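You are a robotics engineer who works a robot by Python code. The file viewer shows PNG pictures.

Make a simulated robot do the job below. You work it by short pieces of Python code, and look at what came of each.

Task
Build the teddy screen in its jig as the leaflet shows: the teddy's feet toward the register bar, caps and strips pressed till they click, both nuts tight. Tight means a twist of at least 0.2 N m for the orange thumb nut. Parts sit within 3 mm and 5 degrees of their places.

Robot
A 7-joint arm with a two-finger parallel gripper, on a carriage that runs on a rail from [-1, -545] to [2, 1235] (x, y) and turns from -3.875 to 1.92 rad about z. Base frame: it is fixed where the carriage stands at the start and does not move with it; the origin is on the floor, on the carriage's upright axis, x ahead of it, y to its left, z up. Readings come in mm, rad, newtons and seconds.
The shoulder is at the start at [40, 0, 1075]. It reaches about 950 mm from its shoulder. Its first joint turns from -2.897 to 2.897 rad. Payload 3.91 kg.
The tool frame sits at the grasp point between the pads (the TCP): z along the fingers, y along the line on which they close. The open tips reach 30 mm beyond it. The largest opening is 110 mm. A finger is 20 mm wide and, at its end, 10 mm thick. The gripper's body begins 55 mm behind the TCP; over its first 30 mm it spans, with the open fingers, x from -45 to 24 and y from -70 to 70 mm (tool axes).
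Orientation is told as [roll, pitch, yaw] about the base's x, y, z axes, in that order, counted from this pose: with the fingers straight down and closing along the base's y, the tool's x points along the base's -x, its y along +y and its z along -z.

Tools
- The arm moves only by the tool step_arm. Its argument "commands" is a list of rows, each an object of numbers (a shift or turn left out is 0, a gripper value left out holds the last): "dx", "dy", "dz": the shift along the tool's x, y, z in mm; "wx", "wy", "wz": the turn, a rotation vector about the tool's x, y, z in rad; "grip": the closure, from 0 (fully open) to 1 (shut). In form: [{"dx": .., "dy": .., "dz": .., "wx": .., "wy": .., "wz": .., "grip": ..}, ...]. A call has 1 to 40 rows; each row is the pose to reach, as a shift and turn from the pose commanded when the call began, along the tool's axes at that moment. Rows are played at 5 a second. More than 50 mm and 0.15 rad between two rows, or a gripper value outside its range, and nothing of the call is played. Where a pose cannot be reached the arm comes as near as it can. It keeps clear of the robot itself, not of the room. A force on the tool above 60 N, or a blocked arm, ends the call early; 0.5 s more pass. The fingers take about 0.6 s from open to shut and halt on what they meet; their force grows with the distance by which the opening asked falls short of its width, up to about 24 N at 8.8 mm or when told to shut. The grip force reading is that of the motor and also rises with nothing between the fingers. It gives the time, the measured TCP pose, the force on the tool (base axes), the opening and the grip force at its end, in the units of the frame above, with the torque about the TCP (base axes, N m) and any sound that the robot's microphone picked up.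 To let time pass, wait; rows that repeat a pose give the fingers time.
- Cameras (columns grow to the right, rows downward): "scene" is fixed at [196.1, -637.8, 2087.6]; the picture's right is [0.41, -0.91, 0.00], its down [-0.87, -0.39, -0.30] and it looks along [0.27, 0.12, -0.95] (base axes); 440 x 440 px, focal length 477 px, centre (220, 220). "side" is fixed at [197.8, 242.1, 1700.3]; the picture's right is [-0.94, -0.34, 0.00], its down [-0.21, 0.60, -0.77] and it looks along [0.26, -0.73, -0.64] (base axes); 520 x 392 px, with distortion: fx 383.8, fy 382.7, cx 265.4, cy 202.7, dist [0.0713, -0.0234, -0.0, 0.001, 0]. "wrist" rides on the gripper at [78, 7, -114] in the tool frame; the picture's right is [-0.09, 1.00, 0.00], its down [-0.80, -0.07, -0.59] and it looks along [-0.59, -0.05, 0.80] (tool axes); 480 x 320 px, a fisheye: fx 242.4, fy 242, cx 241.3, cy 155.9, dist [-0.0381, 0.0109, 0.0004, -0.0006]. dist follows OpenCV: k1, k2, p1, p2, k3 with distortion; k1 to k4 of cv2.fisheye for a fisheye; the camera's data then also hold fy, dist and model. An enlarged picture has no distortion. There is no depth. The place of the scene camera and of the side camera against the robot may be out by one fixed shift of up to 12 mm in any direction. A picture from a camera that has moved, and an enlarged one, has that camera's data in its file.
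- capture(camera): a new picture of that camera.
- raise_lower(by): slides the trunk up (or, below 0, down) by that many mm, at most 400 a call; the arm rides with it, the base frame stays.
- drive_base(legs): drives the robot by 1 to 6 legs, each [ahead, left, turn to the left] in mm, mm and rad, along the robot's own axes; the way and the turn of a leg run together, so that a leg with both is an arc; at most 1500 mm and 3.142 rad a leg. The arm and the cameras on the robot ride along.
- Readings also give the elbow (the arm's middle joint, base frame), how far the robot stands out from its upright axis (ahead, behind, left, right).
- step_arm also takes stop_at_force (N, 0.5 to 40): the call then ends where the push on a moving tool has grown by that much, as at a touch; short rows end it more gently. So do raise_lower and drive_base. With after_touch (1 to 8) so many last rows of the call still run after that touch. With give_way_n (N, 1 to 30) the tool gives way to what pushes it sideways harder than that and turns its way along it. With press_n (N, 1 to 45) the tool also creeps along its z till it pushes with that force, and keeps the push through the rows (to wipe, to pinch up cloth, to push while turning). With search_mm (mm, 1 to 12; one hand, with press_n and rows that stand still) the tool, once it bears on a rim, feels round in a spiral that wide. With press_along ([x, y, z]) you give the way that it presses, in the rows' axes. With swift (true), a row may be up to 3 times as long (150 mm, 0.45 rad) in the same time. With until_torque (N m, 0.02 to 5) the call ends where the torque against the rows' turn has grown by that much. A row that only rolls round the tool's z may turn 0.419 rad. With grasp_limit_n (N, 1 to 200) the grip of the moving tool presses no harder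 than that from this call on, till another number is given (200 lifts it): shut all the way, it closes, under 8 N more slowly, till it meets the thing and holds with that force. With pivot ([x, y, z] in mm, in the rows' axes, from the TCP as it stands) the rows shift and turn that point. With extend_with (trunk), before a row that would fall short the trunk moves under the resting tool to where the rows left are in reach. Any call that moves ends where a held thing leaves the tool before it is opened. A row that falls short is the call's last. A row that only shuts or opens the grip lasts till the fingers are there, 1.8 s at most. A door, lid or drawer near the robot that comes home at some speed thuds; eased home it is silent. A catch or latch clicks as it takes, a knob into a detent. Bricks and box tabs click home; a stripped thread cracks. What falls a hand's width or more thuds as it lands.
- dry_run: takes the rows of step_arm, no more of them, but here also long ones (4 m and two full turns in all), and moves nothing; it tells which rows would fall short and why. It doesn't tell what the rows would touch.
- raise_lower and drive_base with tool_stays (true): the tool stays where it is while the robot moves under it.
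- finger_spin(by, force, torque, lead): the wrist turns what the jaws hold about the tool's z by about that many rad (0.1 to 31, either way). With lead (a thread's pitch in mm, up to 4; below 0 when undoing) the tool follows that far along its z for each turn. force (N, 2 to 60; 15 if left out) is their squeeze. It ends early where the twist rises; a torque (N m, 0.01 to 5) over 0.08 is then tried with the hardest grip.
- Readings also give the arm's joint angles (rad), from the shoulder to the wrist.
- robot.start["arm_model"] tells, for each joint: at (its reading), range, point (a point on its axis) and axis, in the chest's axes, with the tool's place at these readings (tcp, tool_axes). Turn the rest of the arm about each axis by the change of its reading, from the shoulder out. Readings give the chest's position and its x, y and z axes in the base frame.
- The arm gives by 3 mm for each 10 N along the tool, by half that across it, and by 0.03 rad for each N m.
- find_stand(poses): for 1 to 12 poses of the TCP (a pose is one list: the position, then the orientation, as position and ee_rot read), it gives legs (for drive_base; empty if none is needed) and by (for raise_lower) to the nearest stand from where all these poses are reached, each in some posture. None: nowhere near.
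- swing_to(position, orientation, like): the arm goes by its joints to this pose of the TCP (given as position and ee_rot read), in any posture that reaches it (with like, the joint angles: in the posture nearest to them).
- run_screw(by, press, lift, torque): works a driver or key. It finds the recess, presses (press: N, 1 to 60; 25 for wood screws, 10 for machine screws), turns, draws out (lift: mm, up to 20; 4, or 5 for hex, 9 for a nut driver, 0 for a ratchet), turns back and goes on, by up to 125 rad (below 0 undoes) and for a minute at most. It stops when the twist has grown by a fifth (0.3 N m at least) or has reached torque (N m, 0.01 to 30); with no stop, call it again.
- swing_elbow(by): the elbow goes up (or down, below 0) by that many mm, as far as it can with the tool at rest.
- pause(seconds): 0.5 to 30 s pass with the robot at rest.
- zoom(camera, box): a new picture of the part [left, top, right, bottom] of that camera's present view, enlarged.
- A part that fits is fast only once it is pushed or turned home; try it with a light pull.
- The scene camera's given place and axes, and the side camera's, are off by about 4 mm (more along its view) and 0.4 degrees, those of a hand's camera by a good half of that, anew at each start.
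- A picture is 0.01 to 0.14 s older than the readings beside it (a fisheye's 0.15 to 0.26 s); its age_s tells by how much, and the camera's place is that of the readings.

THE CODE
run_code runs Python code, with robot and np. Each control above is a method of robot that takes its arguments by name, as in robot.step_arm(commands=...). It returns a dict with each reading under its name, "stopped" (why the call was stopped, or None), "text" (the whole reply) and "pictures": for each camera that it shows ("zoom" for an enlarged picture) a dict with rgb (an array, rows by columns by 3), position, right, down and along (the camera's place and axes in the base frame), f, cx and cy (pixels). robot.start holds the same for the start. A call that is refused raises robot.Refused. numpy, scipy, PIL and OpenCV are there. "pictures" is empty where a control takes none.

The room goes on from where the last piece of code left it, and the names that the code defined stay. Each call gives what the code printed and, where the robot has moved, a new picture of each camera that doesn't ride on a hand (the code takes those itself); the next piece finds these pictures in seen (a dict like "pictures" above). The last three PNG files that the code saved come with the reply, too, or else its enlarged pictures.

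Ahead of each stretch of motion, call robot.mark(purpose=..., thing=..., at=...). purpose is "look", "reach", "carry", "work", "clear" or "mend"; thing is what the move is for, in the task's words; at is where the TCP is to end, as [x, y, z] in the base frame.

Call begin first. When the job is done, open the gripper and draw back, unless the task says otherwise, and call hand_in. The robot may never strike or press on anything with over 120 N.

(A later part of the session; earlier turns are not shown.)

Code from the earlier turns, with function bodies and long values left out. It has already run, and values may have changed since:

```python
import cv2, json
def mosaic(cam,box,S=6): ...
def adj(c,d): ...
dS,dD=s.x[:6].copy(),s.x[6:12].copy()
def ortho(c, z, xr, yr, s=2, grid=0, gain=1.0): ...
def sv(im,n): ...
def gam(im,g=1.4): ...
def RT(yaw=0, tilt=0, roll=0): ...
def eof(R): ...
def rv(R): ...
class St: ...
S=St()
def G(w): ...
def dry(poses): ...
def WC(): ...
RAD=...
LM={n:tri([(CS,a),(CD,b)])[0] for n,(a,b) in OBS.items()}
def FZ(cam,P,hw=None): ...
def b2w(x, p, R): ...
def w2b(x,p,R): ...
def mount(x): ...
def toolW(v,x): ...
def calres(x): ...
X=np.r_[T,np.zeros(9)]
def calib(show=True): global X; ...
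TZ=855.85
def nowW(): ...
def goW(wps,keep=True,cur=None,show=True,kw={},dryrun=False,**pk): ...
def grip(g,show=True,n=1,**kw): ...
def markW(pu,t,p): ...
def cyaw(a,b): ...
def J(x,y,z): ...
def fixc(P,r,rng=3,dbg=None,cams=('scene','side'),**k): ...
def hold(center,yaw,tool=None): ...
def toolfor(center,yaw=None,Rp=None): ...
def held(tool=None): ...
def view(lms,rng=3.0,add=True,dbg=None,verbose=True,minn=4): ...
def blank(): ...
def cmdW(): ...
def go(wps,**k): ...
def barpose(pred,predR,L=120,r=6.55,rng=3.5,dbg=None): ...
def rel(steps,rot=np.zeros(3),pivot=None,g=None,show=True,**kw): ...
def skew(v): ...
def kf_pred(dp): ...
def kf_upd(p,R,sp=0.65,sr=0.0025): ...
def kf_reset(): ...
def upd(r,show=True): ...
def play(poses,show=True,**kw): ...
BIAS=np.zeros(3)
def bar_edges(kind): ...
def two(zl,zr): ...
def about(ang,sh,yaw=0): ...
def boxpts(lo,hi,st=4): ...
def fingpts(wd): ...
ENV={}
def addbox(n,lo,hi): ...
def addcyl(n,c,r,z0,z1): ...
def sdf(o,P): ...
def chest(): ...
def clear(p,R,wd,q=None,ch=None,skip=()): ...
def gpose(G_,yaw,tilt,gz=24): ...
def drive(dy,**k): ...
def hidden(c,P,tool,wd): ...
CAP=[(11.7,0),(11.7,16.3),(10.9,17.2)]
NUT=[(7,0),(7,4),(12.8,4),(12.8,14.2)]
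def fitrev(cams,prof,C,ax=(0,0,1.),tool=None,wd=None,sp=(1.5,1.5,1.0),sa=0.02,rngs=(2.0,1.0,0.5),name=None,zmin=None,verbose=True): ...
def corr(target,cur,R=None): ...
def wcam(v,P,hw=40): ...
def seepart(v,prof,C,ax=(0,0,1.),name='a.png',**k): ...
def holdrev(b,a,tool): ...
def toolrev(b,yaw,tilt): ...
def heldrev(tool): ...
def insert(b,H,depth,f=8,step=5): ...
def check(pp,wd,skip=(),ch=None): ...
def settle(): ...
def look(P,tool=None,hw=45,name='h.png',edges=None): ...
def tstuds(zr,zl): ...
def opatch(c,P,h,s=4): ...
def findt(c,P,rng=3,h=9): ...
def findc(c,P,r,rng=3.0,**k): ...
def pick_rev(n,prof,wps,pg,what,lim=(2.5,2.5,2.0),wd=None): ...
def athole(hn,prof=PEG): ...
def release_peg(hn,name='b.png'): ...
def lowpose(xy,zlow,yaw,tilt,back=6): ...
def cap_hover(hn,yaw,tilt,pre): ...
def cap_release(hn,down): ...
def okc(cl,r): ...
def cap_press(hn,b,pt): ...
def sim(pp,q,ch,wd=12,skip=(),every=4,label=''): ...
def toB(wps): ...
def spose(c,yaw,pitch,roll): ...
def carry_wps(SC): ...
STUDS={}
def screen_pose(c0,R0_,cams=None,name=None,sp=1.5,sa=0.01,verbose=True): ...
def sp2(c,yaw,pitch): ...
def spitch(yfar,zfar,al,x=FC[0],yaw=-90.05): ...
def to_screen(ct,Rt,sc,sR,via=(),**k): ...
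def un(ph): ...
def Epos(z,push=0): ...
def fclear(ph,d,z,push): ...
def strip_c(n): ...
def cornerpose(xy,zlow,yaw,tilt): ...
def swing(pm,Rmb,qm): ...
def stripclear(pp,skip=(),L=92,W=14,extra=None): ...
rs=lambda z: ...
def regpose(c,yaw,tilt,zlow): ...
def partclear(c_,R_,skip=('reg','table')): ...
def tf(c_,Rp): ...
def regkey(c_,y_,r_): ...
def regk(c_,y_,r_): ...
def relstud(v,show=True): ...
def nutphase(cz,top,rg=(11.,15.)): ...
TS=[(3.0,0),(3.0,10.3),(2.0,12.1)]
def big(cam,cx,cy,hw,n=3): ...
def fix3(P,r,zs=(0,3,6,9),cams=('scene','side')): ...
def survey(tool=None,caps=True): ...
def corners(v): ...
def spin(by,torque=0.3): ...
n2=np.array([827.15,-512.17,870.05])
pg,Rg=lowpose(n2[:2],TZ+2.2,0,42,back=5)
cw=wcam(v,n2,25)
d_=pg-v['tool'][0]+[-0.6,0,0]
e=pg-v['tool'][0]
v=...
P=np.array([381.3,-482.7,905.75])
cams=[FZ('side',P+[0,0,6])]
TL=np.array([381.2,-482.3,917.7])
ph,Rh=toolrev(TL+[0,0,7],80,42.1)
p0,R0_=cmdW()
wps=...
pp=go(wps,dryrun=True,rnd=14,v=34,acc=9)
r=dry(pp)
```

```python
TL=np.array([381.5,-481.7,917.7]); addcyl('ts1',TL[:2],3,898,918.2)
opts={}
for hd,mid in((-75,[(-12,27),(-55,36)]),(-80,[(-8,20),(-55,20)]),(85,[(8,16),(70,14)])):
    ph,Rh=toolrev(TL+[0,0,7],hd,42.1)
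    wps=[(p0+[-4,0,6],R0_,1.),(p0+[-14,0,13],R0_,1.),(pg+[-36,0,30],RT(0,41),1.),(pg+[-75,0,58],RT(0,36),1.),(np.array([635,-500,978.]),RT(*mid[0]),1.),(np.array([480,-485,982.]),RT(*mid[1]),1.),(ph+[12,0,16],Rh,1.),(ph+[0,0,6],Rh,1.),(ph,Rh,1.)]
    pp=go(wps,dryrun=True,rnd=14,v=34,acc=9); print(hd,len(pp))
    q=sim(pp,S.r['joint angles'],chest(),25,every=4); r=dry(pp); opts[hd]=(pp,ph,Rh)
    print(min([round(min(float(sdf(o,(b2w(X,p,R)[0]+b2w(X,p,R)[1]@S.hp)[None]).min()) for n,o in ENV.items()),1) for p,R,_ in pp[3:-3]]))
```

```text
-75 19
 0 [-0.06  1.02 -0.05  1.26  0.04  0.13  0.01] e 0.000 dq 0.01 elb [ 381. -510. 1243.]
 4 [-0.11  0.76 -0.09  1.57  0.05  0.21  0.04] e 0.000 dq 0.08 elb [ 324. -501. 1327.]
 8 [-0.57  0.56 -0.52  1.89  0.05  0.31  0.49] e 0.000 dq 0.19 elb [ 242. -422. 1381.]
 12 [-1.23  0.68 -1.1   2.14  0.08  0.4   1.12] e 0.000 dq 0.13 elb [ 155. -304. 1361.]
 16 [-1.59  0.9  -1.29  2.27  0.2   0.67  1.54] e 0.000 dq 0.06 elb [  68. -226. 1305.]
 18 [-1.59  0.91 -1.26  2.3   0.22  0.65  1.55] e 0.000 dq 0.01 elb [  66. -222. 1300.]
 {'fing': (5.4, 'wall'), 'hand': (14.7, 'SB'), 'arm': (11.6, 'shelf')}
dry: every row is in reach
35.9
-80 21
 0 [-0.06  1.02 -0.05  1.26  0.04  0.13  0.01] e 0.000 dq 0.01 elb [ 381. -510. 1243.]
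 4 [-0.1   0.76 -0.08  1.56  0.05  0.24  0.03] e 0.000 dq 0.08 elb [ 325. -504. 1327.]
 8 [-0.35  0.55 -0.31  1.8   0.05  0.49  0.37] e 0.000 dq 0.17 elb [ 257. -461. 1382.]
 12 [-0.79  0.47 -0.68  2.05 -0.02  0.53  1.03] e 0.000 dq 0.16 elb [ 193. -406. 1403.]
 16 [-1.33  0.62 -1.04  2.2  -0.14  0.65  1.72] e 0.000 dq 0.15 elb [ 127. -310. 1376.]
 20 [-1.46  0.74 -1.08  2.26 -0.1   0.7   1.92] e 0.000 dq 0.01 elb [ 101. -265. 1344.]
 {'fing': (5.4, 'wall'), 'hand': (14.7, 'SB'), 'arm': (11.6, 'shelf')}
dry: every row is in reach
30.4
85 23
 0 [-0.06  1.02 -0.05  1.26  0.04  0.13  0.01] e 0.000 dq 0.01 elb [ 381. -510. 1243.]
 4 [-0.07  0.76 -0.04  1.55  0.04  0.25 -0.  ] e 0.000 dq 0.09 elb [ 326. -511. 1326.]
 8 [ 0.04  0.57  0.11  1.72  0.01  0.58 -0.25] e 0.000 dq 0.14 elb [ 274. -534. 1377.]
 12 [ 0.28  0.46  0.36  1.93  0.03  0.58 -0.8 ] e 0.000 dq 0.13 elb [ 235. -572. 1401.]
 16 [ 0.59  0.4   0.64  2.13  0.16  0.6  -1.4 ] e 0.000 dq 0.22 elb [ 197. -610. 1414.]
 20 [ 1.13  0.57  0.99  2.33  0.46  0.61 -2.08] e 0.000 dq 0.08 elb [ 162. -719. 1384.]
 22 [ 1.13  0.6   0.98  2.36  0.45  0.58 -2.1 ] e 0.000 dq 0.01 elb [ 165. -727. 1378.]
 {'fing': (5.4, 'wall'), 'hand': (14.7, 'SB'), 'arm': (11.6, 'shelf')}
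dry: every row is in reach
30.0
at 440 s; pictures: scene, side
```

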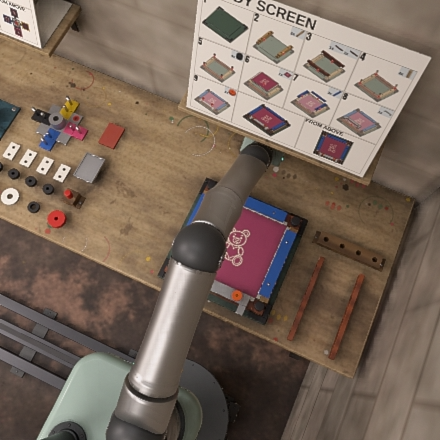

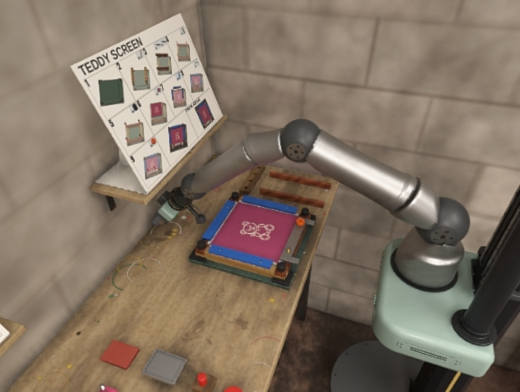

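```python
pp,ph,Rh=opts[-80]
print([g for _,_,g in pp][:3],S.g)
markW('carry','orange thumb nut',ph-[0,0,14])
r=play(pp); settle()
for n,P in dict(hRn=[440.67,-662.08,905.5],hRf=[560.65,-663.6,905.65],hBr=[620.98,-603.41,905.78]).items(): LM[n]=np.array(P); RAD[n]=3.75
v=view(list(LM),add=False)
b,a=heldrev(v['tool']); print('nut bottom',b,a,'target',TL)
cw=wcam(v,b,30); cs_=FZ('scene',b+[0,0,10])
bs,as_=fitrev([cw,cs_],NUT,b,tool=v['tool'],sa=0.01,name='a.png')
print(fixc(bs+as_*14.2,3.3,cams=('scene',)))
bt,_=fitrev([wcam(v,TL-[0,0,6],25)],TS,np.r_[TL[:2],905.6],sp=(1.,.1,1.),sa=0.002,name='b.png')
look(b,hw=35)
```

```text
[1.0, 1.0, 1.0] 1.0
time_s: 445.0 | position: [386.3, -458.4, 950.1] | ee_rot: [0.001, -0.736, -1.391] | ft_force: [0.3, 0.5, 0.0] | torque: [0.02, 0.01, 0.01] | gripper_width: 24.7 | finger_force: 23.9 | joint angles: [-1.466, 0.754, -1.098, 2.262, -0.077, 0.702, 1.895] | elbow: [99.7, -262.3, 1342.4] | stops so far: 1, the hardest at 62 N
   meas-cmd [-0.7   0.85  1.1 ] [-0.04 -0.03  0.24] W [ 378.1  -464.84  957.55]
used ['T2', 'T3', 'T13'] res 0.08
tool by view [ 377.49 -465.39  956.84] [ -0.02 -42.06 -79.77] | view-reading [-0.5  -0.45 -0.81] [-0.1  -0.04  0.02] | view-cmd [-0.79 -0.27 -0.43] [0.09 0.01 0.16]
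nut bottom [ 380.26 -481.34  925.07] [ 0. -0.  1.] target [ 381.5 -481.7  917.7]
fit bottom [ 380.62 -480.99  924.91] axis lean deg [ 2.87 -0.14] n [91, 92] med [0.13, 0.15]
(array([ 381.23, -480.86,  939.1 ]), 'scene')
fit bottom [ 380.95 -481.7   905.86] axis lean deg [-0. -0.] n [53] med [0.12]
at 445 s; pictures: scene, side, a.png, b.png, h.png
```

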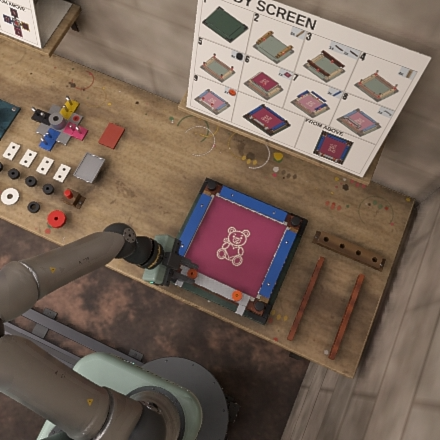

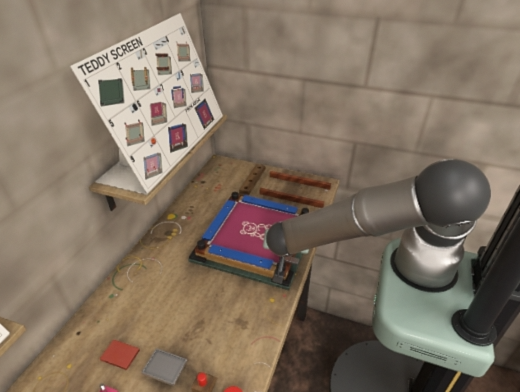

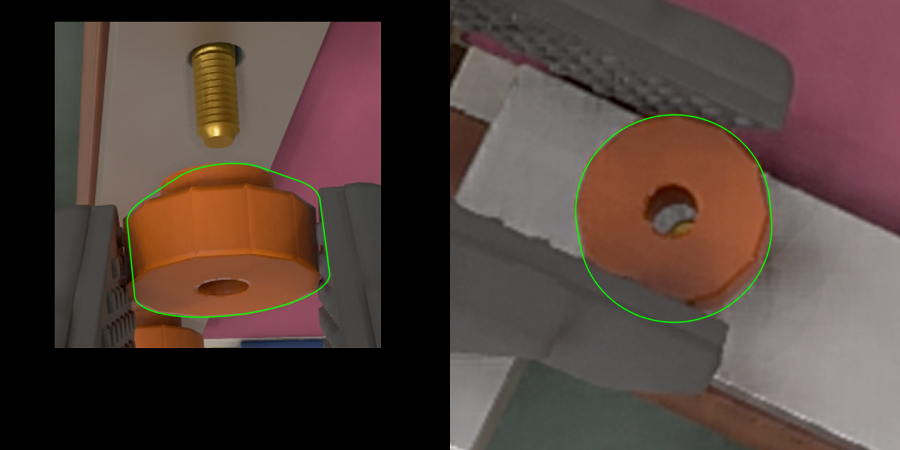

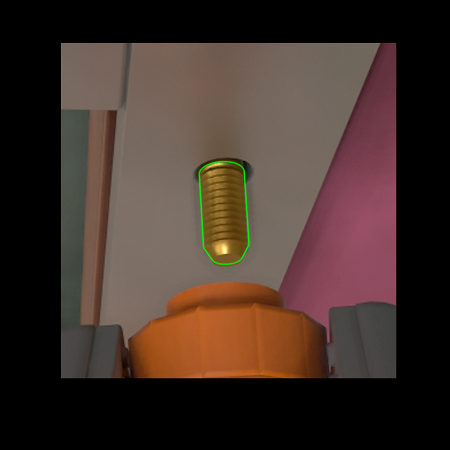

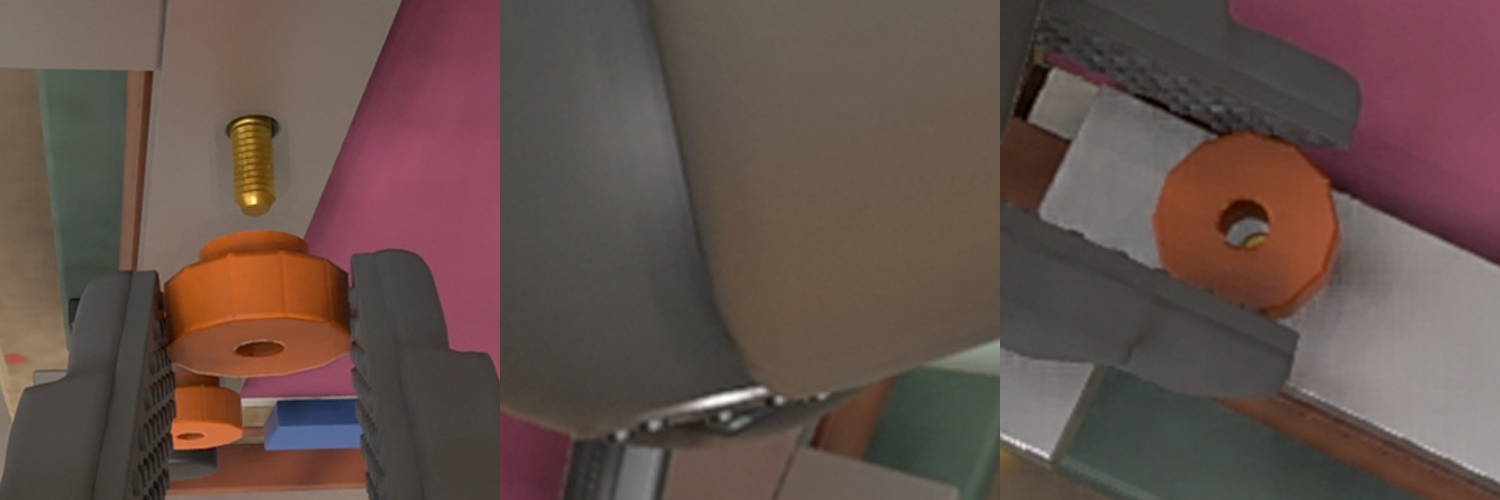

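```python
dxy=np.array([0.35,-0.7,0])
r=rel([dxy+[0,0,-z] for z in(2,4.5,6.5,8,9.5,11,12.5,14,15.3,16.5,17.5)],stop_at_force=3)
r=settle(); print(r.get('mean force'),r['torque'])
v=view(list(LM),add=False)
b,a=heldrev(v['tool']); print('nut bottom',b,a,'target',TL)
print(fixc(b+[0,0,14.2],3.3,cams=('scene',)))
look(b,hw=35)
```

```text
time_s: 447.9 | position: [388.3, -460.2, 935.8] | ee_rot: [-0.001, -0.736, -1.392] | ft_force: [0.0, 0.4, 0.5] | torque: [-0.03, 0.01, -0.03] | gripper_width: 24.7 | finger_force: 23.8 | joint angles: [-1.44, 0.784, -1.063, 2.264, -0.056, 0.668, 1.899] | elbow: [105.9, -253.4, 1330.7] | stops so far: 1, the hardest at 62 N | stopped in row 10: the force on the tool changed by as much as was asked; the commanded pose now lies on the row's line, as far along as the tool got
   meas-cmd [  1.81  -1.53 -14.02] [-0.05  0.05  0.05] W [ 380.08 -466.65  943.25]
STOPPED: stopped in row 10: the force on the tool changed by as much as was asked; the commanded pose now lies on the row's line, as far along as the tool got
[-0.5, 0.53, -0.04] [0.01, 0.01, 0.05]
tool by view [ 380.08 -466.65  943.25] [ -0.11 -42.18 -79.82] | view-reading [0. 0. 0.] [0. 0. 0.] | view-cmd [0. 0. 0.] [0. 0. 0.]
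nut bottom [ 382.79 -482.68  911.51] [0. 0. 1.] target [ 381.5 -481.7  917.7]
(array([ 381.75, -481.87,  925.71]), 'scene')
at 448 s; pictures: scene, side, h.png
```

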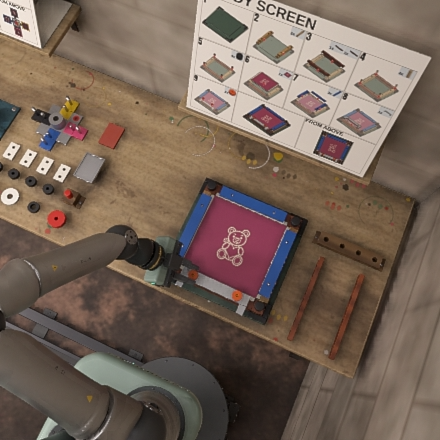

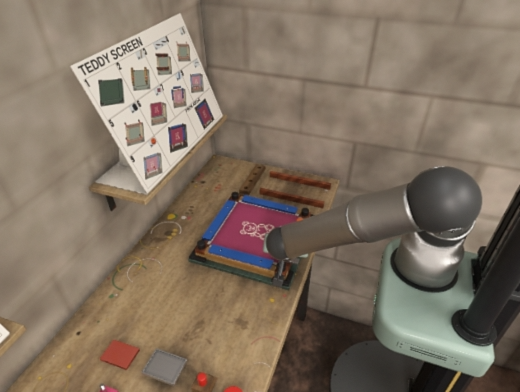

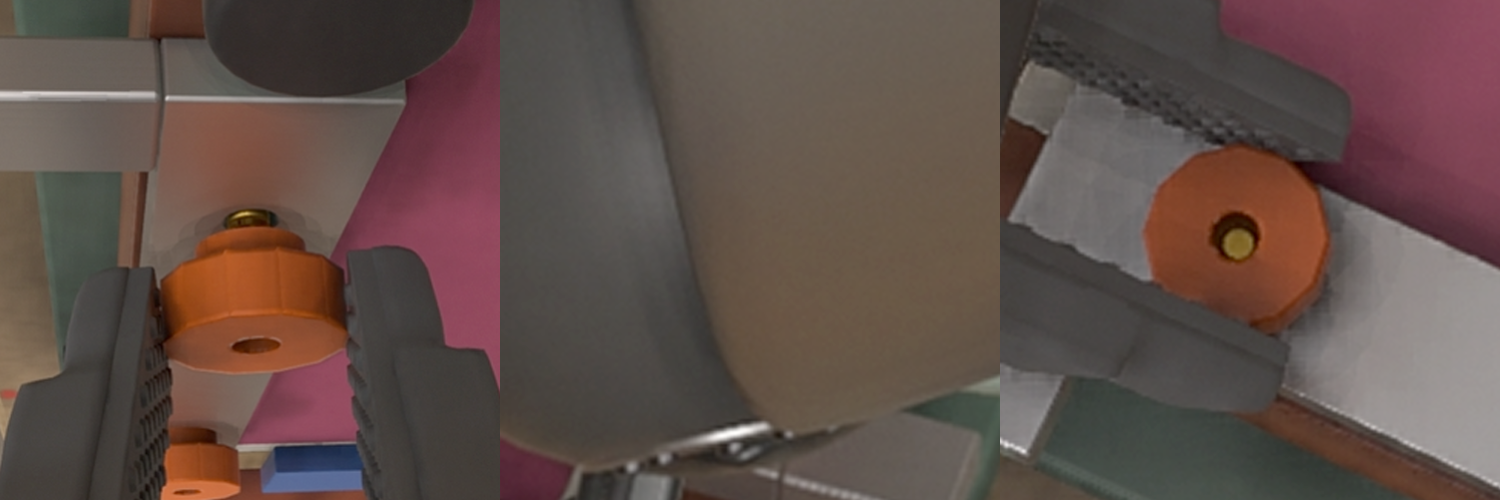

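```python
markW('reach','orange thumb nut',np.array([381.5,-481.7,945.8]))
r=grip(G(39)); g_=G(39)
Q,_=fixc(np.array([381.5,-481.7,924.8]),3.3,cams=('scene',)); print(Q)
NB=np.array([381.5,-481.7,910.4])
addcyl('nutL',NB[:2],13.2,905.8,925); ENV.pop('ts1',None); ENV.pop('ts2',None)
p0,R0_=cmdW(); e0=np.degrees(eof(R0_)); h0=e0[2]
tp=v['tool'][0]; hp0=S.hp.copy(); hp1=np.array([0,0,36.5])
off=p0-(NB-RT(h0,42.1)@hp0); print('offset',off)
pp=[]
N=16
for k in range(1,N+1):
    s=k/N; s=s*s*(3-2*s)*.6+.4*s
    R=RT(h0+(10.2-h0)*s**1.3,42.1*(1-s)); p=NB-R@(hp0+(hp1-hp0)*s)+(off+BIAS*0)*(1-s)-BIAS*s
    pp.append((*w2b(X,p,R),g_))
print(BIAS,[round(float(np.linalg.norm(rv(a[1].T@b_[1]))),3) for a,b_ in zip([(0,S.cR)]+pp[:-1],pp)])
cl=check(pp,39); q=sim(pp,S.r['joint angles'],chest(),39,every=5); r=dry(pp)
look(NB,hw=35)
```

```text
time_s: 449.1 | position: [388.3, -460.2, 935.8] | ee_rot: [-0.001, -0.736, -1.392] | ft_force: [0.4, -0.1, 0.1] | mean force: [-0.16, -0.07, -0.33] | torque: [0.0, -0.03, -0.02] | gripper_width: 38.7 | finger_force: 0.1 | joint angles: [-1.438, 0.784, -1.063, 2.264, -0.056, 0.668, 1.899] | elbow: [105.9, -253.4, 1330.7] | stops so far: 1, the hardest at 62 N
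   meas-cmd [0. 0. 0.] [0. 0. 0.] W [ 380.08 -466.65  943.25]
[ 381.86 -481.79  924.8 ]
offset [ 1.35 -0.92  1.09]
[0. 0. 0.] [0.031, 0.049, 0.069, 0.088, 0.106, 0.121, 0.134, 0.144, 0.15, 0.152, 0.149, 0.143, 0.131, 0.115, 0.094, 0.069]
clearance {'fing': (5.1, 'nutL'), 'hand': (53.4, 'capFL'), 'arm': (149.0, 'capFL')} ik 0.0 [-0.27  0.27 -0.12  2.33  0.06  0.54 -0.09]
 0 [-1.44  0.76 -1.06  2.27 -0.06  0.65  1.88] e 0.000 dq 0.02 elb [ 107. -261. 1339.]
 5 [-1.35  0.49 -1.01  2.42 -0.19  0.37  1.59] e 0.000 dq 0.09 elb [ 112. -345. 1402.]
 10 [-0.57  0.22 -0.37  2.44 -0.06  0.32  0.6 ] e 0.000 dq 0.27 elb [ 145. -478. 1439.]
 15 [-0.27  0.27 -0.12  2.33  0.06  0.54 -0.09] e 0.000 dq 0.06 elb [ 172. -498. 1433.]
 {'fing': (5.1, 'nutL'), 'hand': (53.4, 'capFL'), 'arm': (149.0, 'capFL')}
dry: every row is in reach
at 449 s; pictures: scene, side, h.png
```

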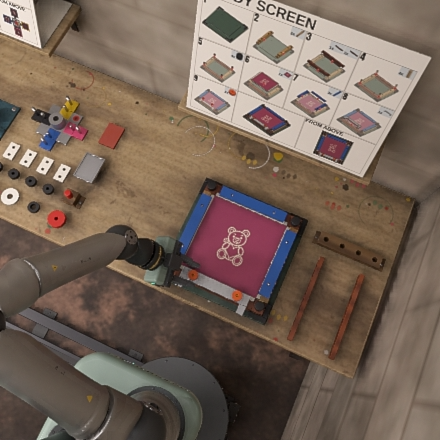

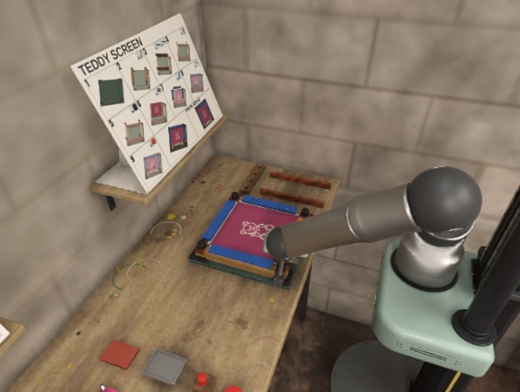

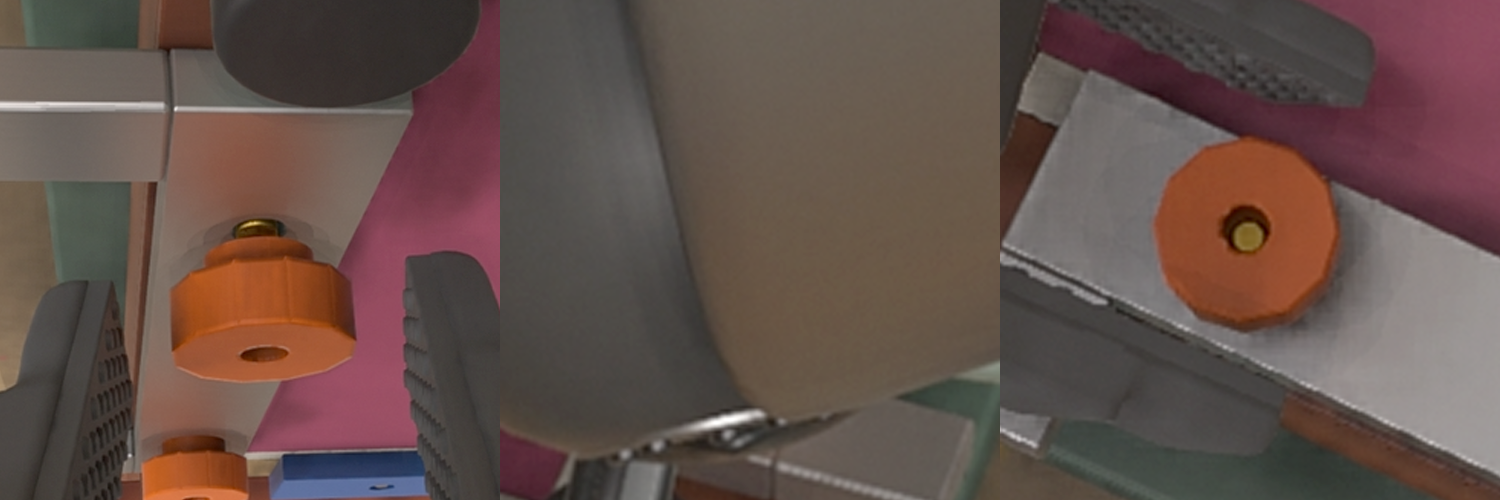

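```python
pp=[]
N=20
for k in range(1,N+1):
    s=k/N; s=s*s*(3-2*s)*.6+.4*s; u=min(1,s*2.2); u=u*u*(3-2*u)
    R=RT(h0+(10.2-h0)*s**1.3,42.1*(1-s)); p=NB-R@(hp0+(hp1-hp0)*s)+off*(1-s)+[0,0,10*u]
    pp.append((*w2b(X,p,R),g_))
print(max(round(float(np.linalg.norm(rv(a[1].T@b_[1]))),3) for a,b_ in zip([(0,S.cR)]+pp[:-1],pp)),S.g,g_)
cl=check(pp,39); r=dry(pp)
if okc(cl,r):
    play(pp); settle(); v=view(list(LM),add=False)
    top=np.array([381.5,-481.7,924.6]); cw=wcam(v,top,25); cs_=FZ('side',top)
    top,phs=nutphase(cw,top)
    a1=findc(cw,top,3.3,2); a2=findc(cs_,top,3.3,2); print(a1 and (a1['P'],a1['inl']),a2 and (a2['P'],a2['inl']))
    look(top-[0,0,5],hw=35)
```

```text
0.121 0.6454545454545455 0.6454545454545455
clearance {'fing': (5.1, 'nutL'), 'hand': (53.2, 'capFL'), 'arm': (148.7, 'capFL')} ik 0.0 [-0.38  0.25 -0.25  2.32  0.11  0.58 -0.13]
dry: every row is in reach
time_s: 453.5 | position: [387.5, -474.2, 948.0] | ee_rot: [0.0, -0.006, 0.173] | ft_force: [0.0, 0.5, -0.2] | torque: [-0.01, 0.03, 0.0] | gripper_width: 38.7 | finger_force: 0.1 | joint angles: [-0.379, 0.248, -0.251, 2.332, 0.113, 0.567, -0.127] | elbow: [158.2, -490.1, 1436.0] | stops so far: 1, the hardest at 62 N
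   meas-cmd [-2.23  1.05 -1.44] [ 0.04 -0.3  -0.39] W [ 379.27 -480.65  955.46]
used ['r1', 'r2', 'r3', 'r4', 'T0', 'T1', 'T2', 'T3', 'T4', 'hRn'] res 0.24
tool by view [ 380.52 -480.77  955.95] [-0.1  -0.25  9.82] | view-reading [1.35 0.08 0.59] [-0.09  0.04  0.01] | view-cmd [ 0.28  0.36 -0.16] [-0.07 -0.14 -0.22]
nut top [ 381.   -481.47  924.6 ] flat normal 7.2 apothem 12.56 inl 0.81
(array([ 381.13, -481.46,  924.6 ]), 1.0) (array([ 381.03, -479.53,  924.6 ]), 0.3888888888888889)
at 454 s; pictures: scene, side, h.png
```

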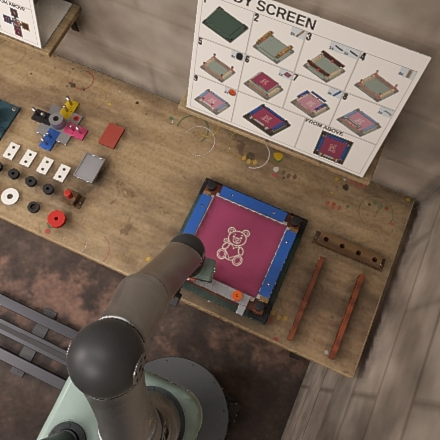

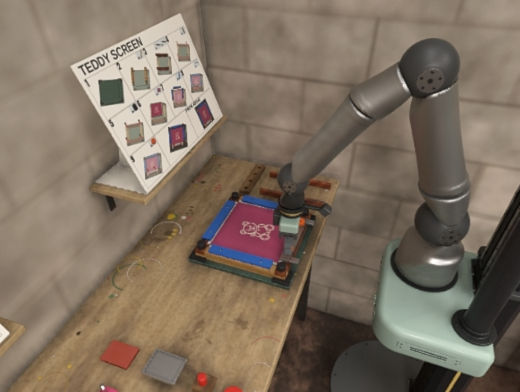

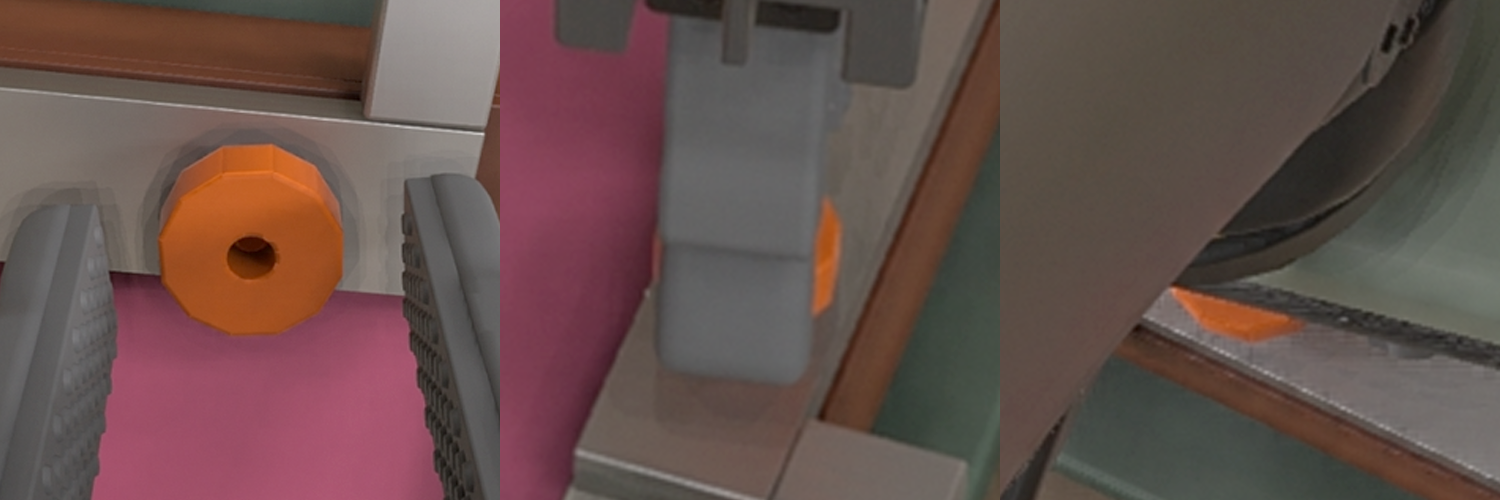

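```python
d_=np.array([381.3,-481.5,945.9])-v['tool'][0]; print(d_)
r=rel([d_*[1,1,.3],d_*[1,1,.7],d_],rot=[0,0,np.radians(-2.6)],stop_at_force=3)
markW('work','orange thumb nut',np.array([381.3,-481.5,941.5]))
r=spin(31.0)
v=view(list(LM),add=False)
top=np.array([381.4,-481.6,919.6]); cw=wcam(v,top,25); cs_=FZ('side',top)
top,phs=nutphase(cw,top)
a1=findc(cw,top,3.3,2); a2=findc(cs_,top,3.3,2); print(a1 and (a1['P'],a1['inl']),a2 and (a2['P'],a2['inl']))
look(top-[0,0,5],hw=35)
```

```text
[  0.78  -0.73 -10.05]
time_s: 454.9 | position: [389.1, -476.3, 937.8] | ee_rot: [-0.004, -0.005, 0.131] | ft_force: [0.6, 0.5, 0.7] | torque: [0.01, -0.03, 0.05] | gripper_width: 38.7 | finger_force: 0.1 | joint angles: [-0.377, 0.274, -0.253, 2.337, 0.131, 0.536, -0.103] | elbow: [171.9, -485.9, 1434.8] | stops so far: 1, the hardest at 62 N
   meas-cmd [-0.15 -0.89 -0.8 ] [-0.22 -0.15 -0.04] W [ 380.86 -482.75  945.26]
time_s: 521.6
position: [391.2, -476.4, 933.9]
ee_rot: [0.002, 0.002, 2.736]
ft_force: [-0.8, 1.2, -0.6]
mean force: [-0.14, 0.14, -0.06]
torque: [0.02, 0.0, 0.01]
gripper_width: 39.2
finger_force: 0.0
joint angles: [-1.075, 0.508, -1.073, 2.334, 0.735, 0.684, 3.007]
elbow: [160.3, -365.5, 1398.9]
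trunk travel left (down, up): [-522.0, 68.0]
robot x, y, heading: [-0.4, -528.5, 0.009]
stands out: [487.0, 209.0, 1976.0, 226.0]
chest position: [-2.3, -530.0, 1076.3]
chest axes: [[1.0, 0.0076, 0.0], [-0.0076, 1.0, 0.0], [0.0, 0.0, 1.0]]
stops so far: 1, the hardest at 62 N
fingers rolled: 22.515
strokes: 8
['stops so far: 1, the hardest at 62 N', 'fingers rolled: 22.515', 'strokes: 8']
tool by view [ 382.95 -482.86  941.36] [  0.15   0.09 156.66] | view-reading [0. 0. 0.] [0. 0. 0.] | view-cmd [0. 0. 0.] [0. 0. 0.]
nut top [ 381.82 -481.6   919.6 ] flat normal 7.2 apothem 12.37 inl 0.6
(array([ 382.04, -481.72,  919.6 ]), 0.7916666666666666) (array([ 381.6 , -482.69,  919.6 ]), 1.0)
at 522 s; pictures: scene, side, h.png
```

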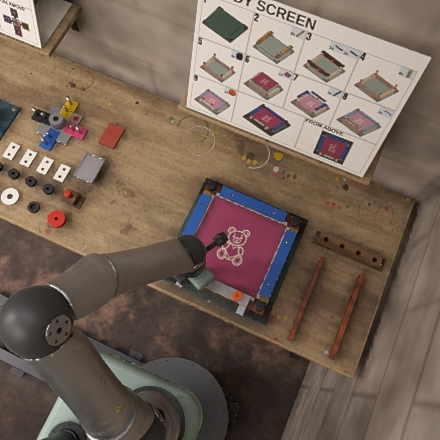

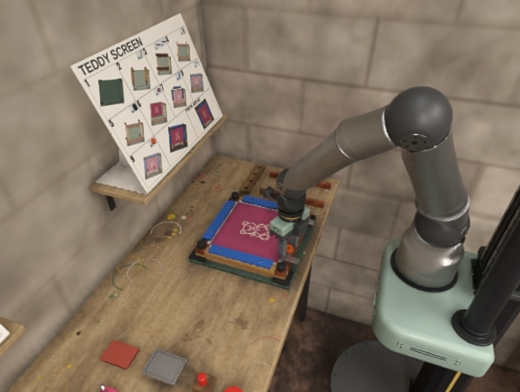

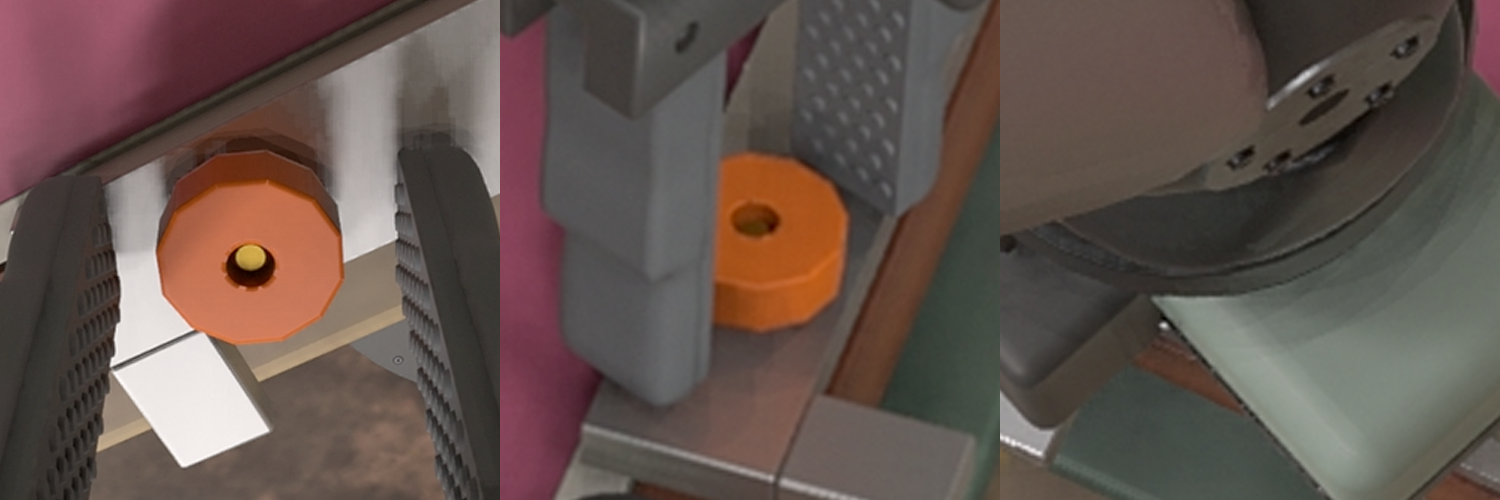

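```python
r=spin(12.0)
v=view(list(LM),add=False)
top=np.array([381.4,-481.6,919.6]); cw=wcam(v,top,25); cs_=FZ('side',top)
top,phs=nutphase(cw,top)
a1=findc(cw,top,3.3,2); a2=findc(cs_,top,3.3,2); print(a1 and (a1['P'],a1['inl']),a2 and (a2['P'],a2['inl']))
look(top-[0,0,5],hw=35)
```

```text
time_s: 554.0
position: [390.0, -475.4, 934.6]
ee_rot: [-0.001, -0.008, -2.208]
ft_force: [-0.5, 0.2, -0.5]
mean force: [-0.09, 0.1, -0.29]
torque: [-0.03, -0.01, 0.0]
gripper_width: 39.3
finger_force: 0.0
joint angles: [-0.768, 0.353, -0.691, 2.332, 0.401, 0.576, 1.979]
elbow: [169.1, -433.8, 1424.5]
trunk travel left (down, up): [-521.0, 69.0]
robot x, y, heading: [-0.4, -528.5, 0.009]
stands out: [469.0, 209.0, 1976.0, 226.0]
chest position: [-2.3, -530.0, 1076.3]
chest axes: [[1.0, 0.0076, 0.0], [-0.0076, 1.0, 0.0], [0.0, 0.0, 1.0]]
stops so far: 1, the hardest at 62 N
fingers rolled: 4.869
strokes: 4
stopped: the twist at the wrist rose to the torque asked for
['stops so far: 1, the hardest at 62 N', 'fingers rolled: 4.869', 'strokes: 4', 'stopped: the twist at the wrist rose to the torque asked for']
used ['T0', 'hRf'] res 0.01
tool by view [ 381.12 -482.76  941.19] [  -0.08   -0.52 -126.66] | view-reading [-0.64 -0.91 -0.87] [-0.01  0.02 -0.05] | view-cmd [-0.64 -0.91 -0.87] [-0.01  0.02 -0.05]
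nut top [ 380.38 -483.38  919.6 ] flat normal 15.6 apothem 12.61 inl 0.6
(array([ 380.33, -483.4 ,  919.6 ]), 1.0) (array([ 380.57, -483.3 ,  919.6 ]), 0.9027777777777778)
at 554 s; pictures: scene, side, h.png
```

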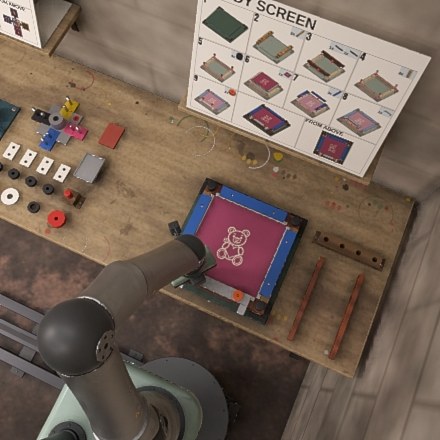

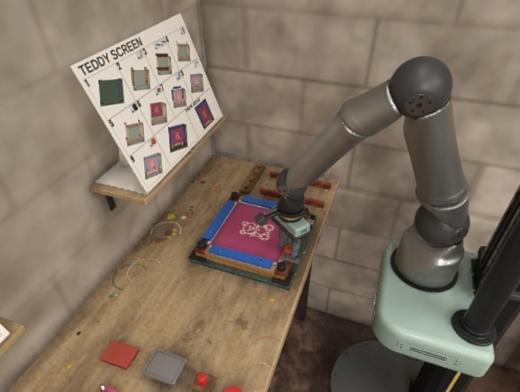

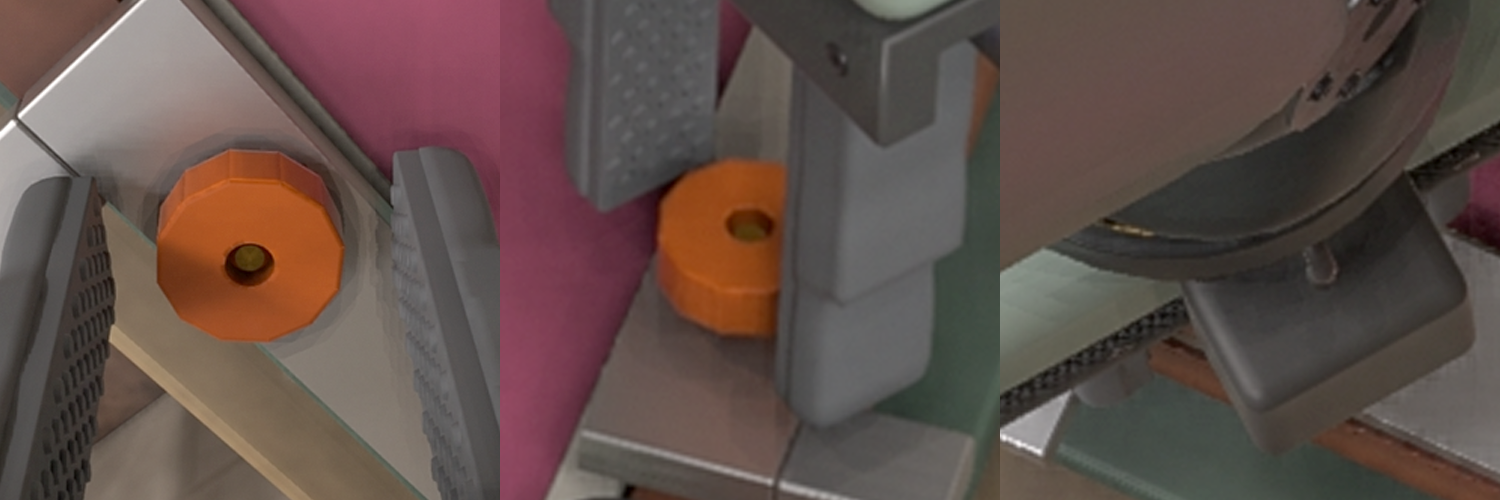

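```python
print(S.g,S.r['gripper_width']); addcyl('nutL',[380.5,-483.3],13.2,905.8,920)
p0,R0_=cmdW(); g_=G(39.3); assert abs(S.g-g_)<0.02
pe=np.array([385,-300,1060.])
wps=[(p0+[0,0,32],R0_,g_),(p0+[0,30,75],R0_,G(70)),(pe,RT(-100,0),0.0)]
pp=go(wps,dryrun=True,rnd=14); print([round((1-g)*110) for _,_,g in pp]); print([b2w(X,p,R)[0].round(0) for p,R,g in pp[:4]])
cl=check(pp,39); r=dry(pp)
if okc(cl,r):
    markW('clear','teddy screen',pe)
    r=play(pp); print(r.get('heard'))
    H=survey(caps=False)
    for n,P in dict(nutL=[380.5,-483.3,919.6],nutR=[380.4,-603,919.6]).items(): print(n,fix3(P,3.3,zs=(0,)))
    for n,(sx,sy) in dict(FL=(-1,1),BL=(1,1),BR=(1,-1),FR=(-1,-1)).items():
        C=np.array([500.8+120*sx,-543.2+120*sy,897.85]); cams=[FZ(cc,C+[0,0,9]) for cc in('side','scene')]
        print(n,end=' '); b,a=fitrev(cams,CAP,C,sp=(1.5,1.5,1.5),sa=0.002)
    z1=robot.zoom(camera='side',box=[180,175,335,300])['pictures']['zoom']['rgb']
    z2=robot.zoom(camera='scene',box=[150,170,320,335])['pictures']['zoom']['rgb']
    sv(cv2.resize(gam(z1,1.3),None,fx=2.2,fy=2.2,interpolation=cv2.INTER_CUBIC),'a.png'); sv(cv2.resize(gam(z2,1.3),None,fx=2.2,fy=2.2,interpolation=cv2.INTER_CUBIC),'b.png')
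```

```text
0.6427272727272728 39.3
[39, 41, 60, 75, 85, 95, 103, 108, 110]
[array([ 382., -482.,  951.]), array([ 382., -481.,  974.]), array([ 382., -461., 1004.]), array([ 382., -431., 1023.])]
clearance {'fing': (6.4, 'nutL'), 'hand': (86.3, 'nutL'), 'arm': (186.3, 'nutL')} ik 0.0 [-1.14  0.25 -0.63  2.    0.18  0.95  2.17]
dry: every row is in reach
time_s: 556.2 | position: [393.5, -293.9, 1051.9] | ee_rot: [0.0, -0.002, -1.75] | ft_force: [0.5, 0.7, 0.6] | torque: [0.0, 0.0, 0.01] | gripper_width: 108.7 | finger_force: 0.0 | joint angles: [-1.107, 0.239, -0.599, 2.004, 0.164, 0.946, 2.182] | elbow: [107.8, -429.6, 1439.0] | stops so far: 1, the hardest at 62 N
   meas-cmd [ 0.66 -0.32 -0.71] [-0.13  0.06 -0.37] W [ 385.65 -300.32 1059.29]
None
Lnear (array([ 441.71, -422.59,  905.59]), 'both 0.14')
Lfar (array([ 561.66, -422.44,  905.74]), 'both 0.18')
Bl (array([ 621.6 , -483.34,  905.8 ]), 'both 0.17')
Br (array([ 621.75, -603.41,  905.63]), 'both 0.12')
Rfar (array([ 561.77, -663.89,  905.7 ]), 'scene')
Rnear (array([ 441.7 , -662.88,  905.25]), 'both 0.15')
nutL (array([ 380.96, -483.21,  919.6 ]), 'scene')
nutR (array([ 381.53, -603.48,  919.45]), 'both 0.17')
FL fit bottom [ 381.82 -422.13  897.6 ] axis lean deg [ 0. -0.] n [151, 141] med [0.06, 0.15]
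BL fit bottom [ 621.82 -423.5   897.72] axis lean deg [0. 0.] n [153, 133] med [0.06, 0.14]
BR fit bottom [ 621.63 -663.47  897.94] axis lean deg [0. 0.] n [151, 147] med [0.04, 0.12]
FR fit bottom [ 381.56 -663.13  897.86] axis lean deg [0.   0.01] n [151, 146] med [0.03, 0.12]
at 556 s; pictures: scene, side, a.png, b.png
```

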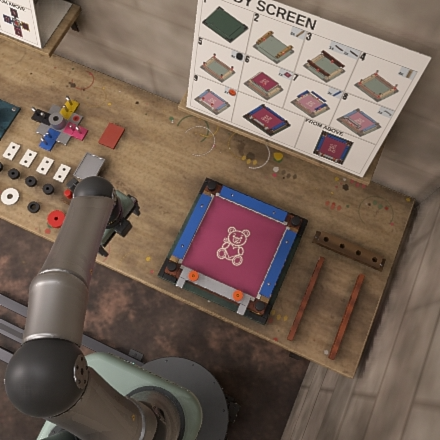

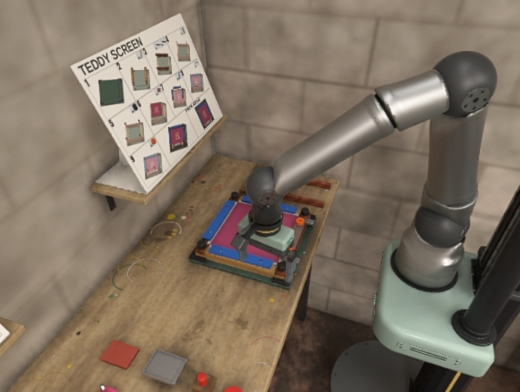

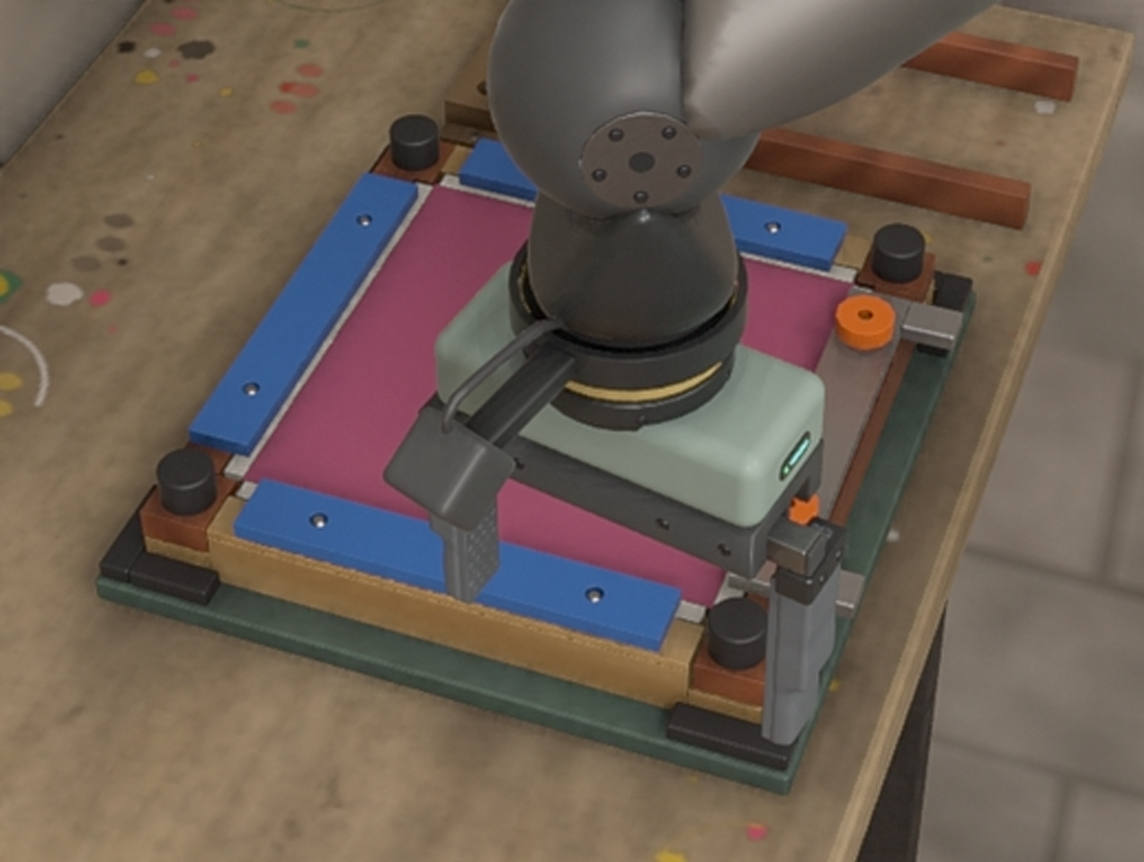

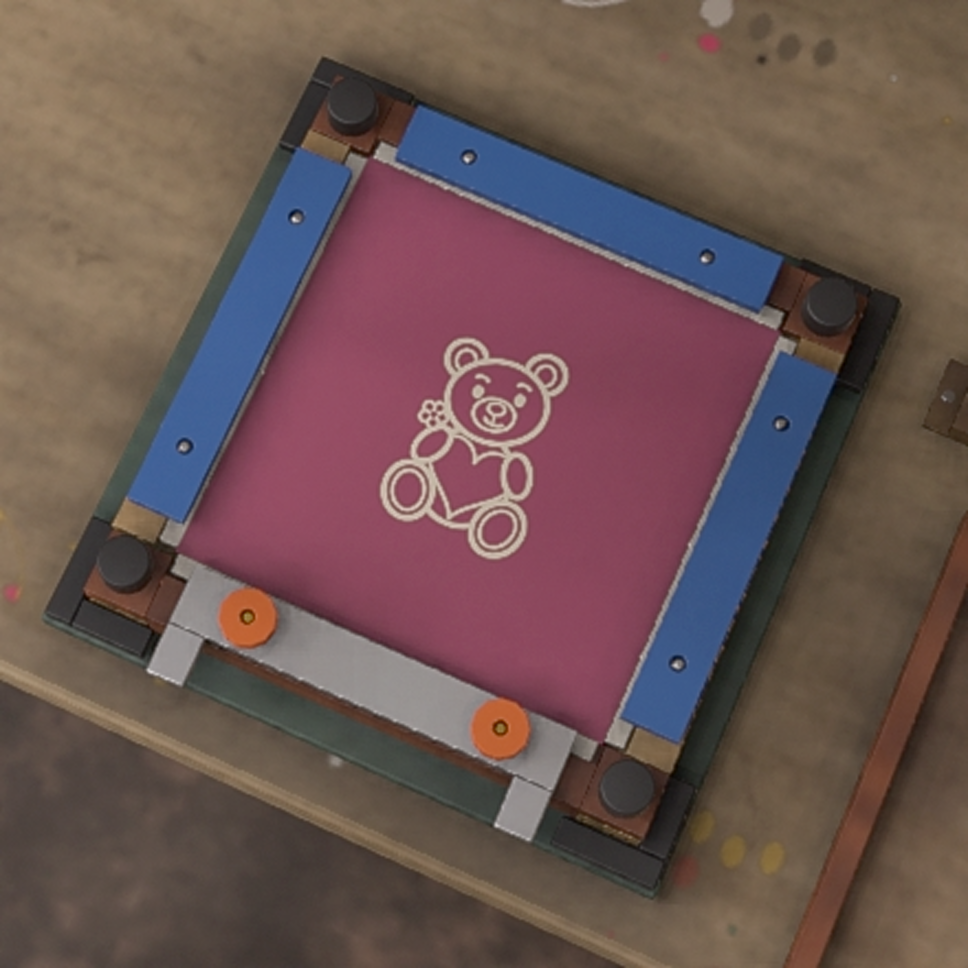

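```python
try:
    print(screen_pose(np.array([501.,-544.,897.5]),np.eye(3)))
except Exception as e: print('err',e)
cs=adj(mosaic('scene'),dS) if False else None
ims=[]
for sx,sy in((1,1),(1,-1),(-1,1),(-1,-1)):
    P=np.array([501.6+108*sx,-543.1+108*sy,897.6]); ims.append(ortho(FZ('scene',P),897.6,(P[0]-25,P[0]+25),(P[1]-25,P[1]+25),s=9,grid=10,gain=1.5))
sv(np.vstack([np.hstack(ims[:2]),np.hstack(ims[2:])]),'a.png')
a0=robot.start['pictures']['scene']['rgb']; a1=robot.capture(camera='scene')['pictures']['scene']['rgb']
sv(cv2.resize(np.hstack([a0,a1]),None,fx=1.8,fy=1.8,interpolation=cv2.INTER_CUBIC),'b.png')
w=WC(); sv(cv2.resize(gam(w['rgb'],1.2),(960,640),interpolation=cv2.INTER_CUBIC),'c.png')
```

```text
screen [ 501.14 -542.82  895.47] [-0.02  0.04 -0.27] seen [(0, 'sc'), (0, 'si'), (1, 'sc'), (1, 'si'), (2, 'sc'), (2, 'si'), (3, 'sc')] res 7.7
(array([ 501.14, -542.82,  895.47]), array([[ 1.,  0.,  0.],
       [-0.,  1.,  0.],
       [-0., -0.,  1.]]))
at 556 s; pictures: a.png, b.png, c.png
```

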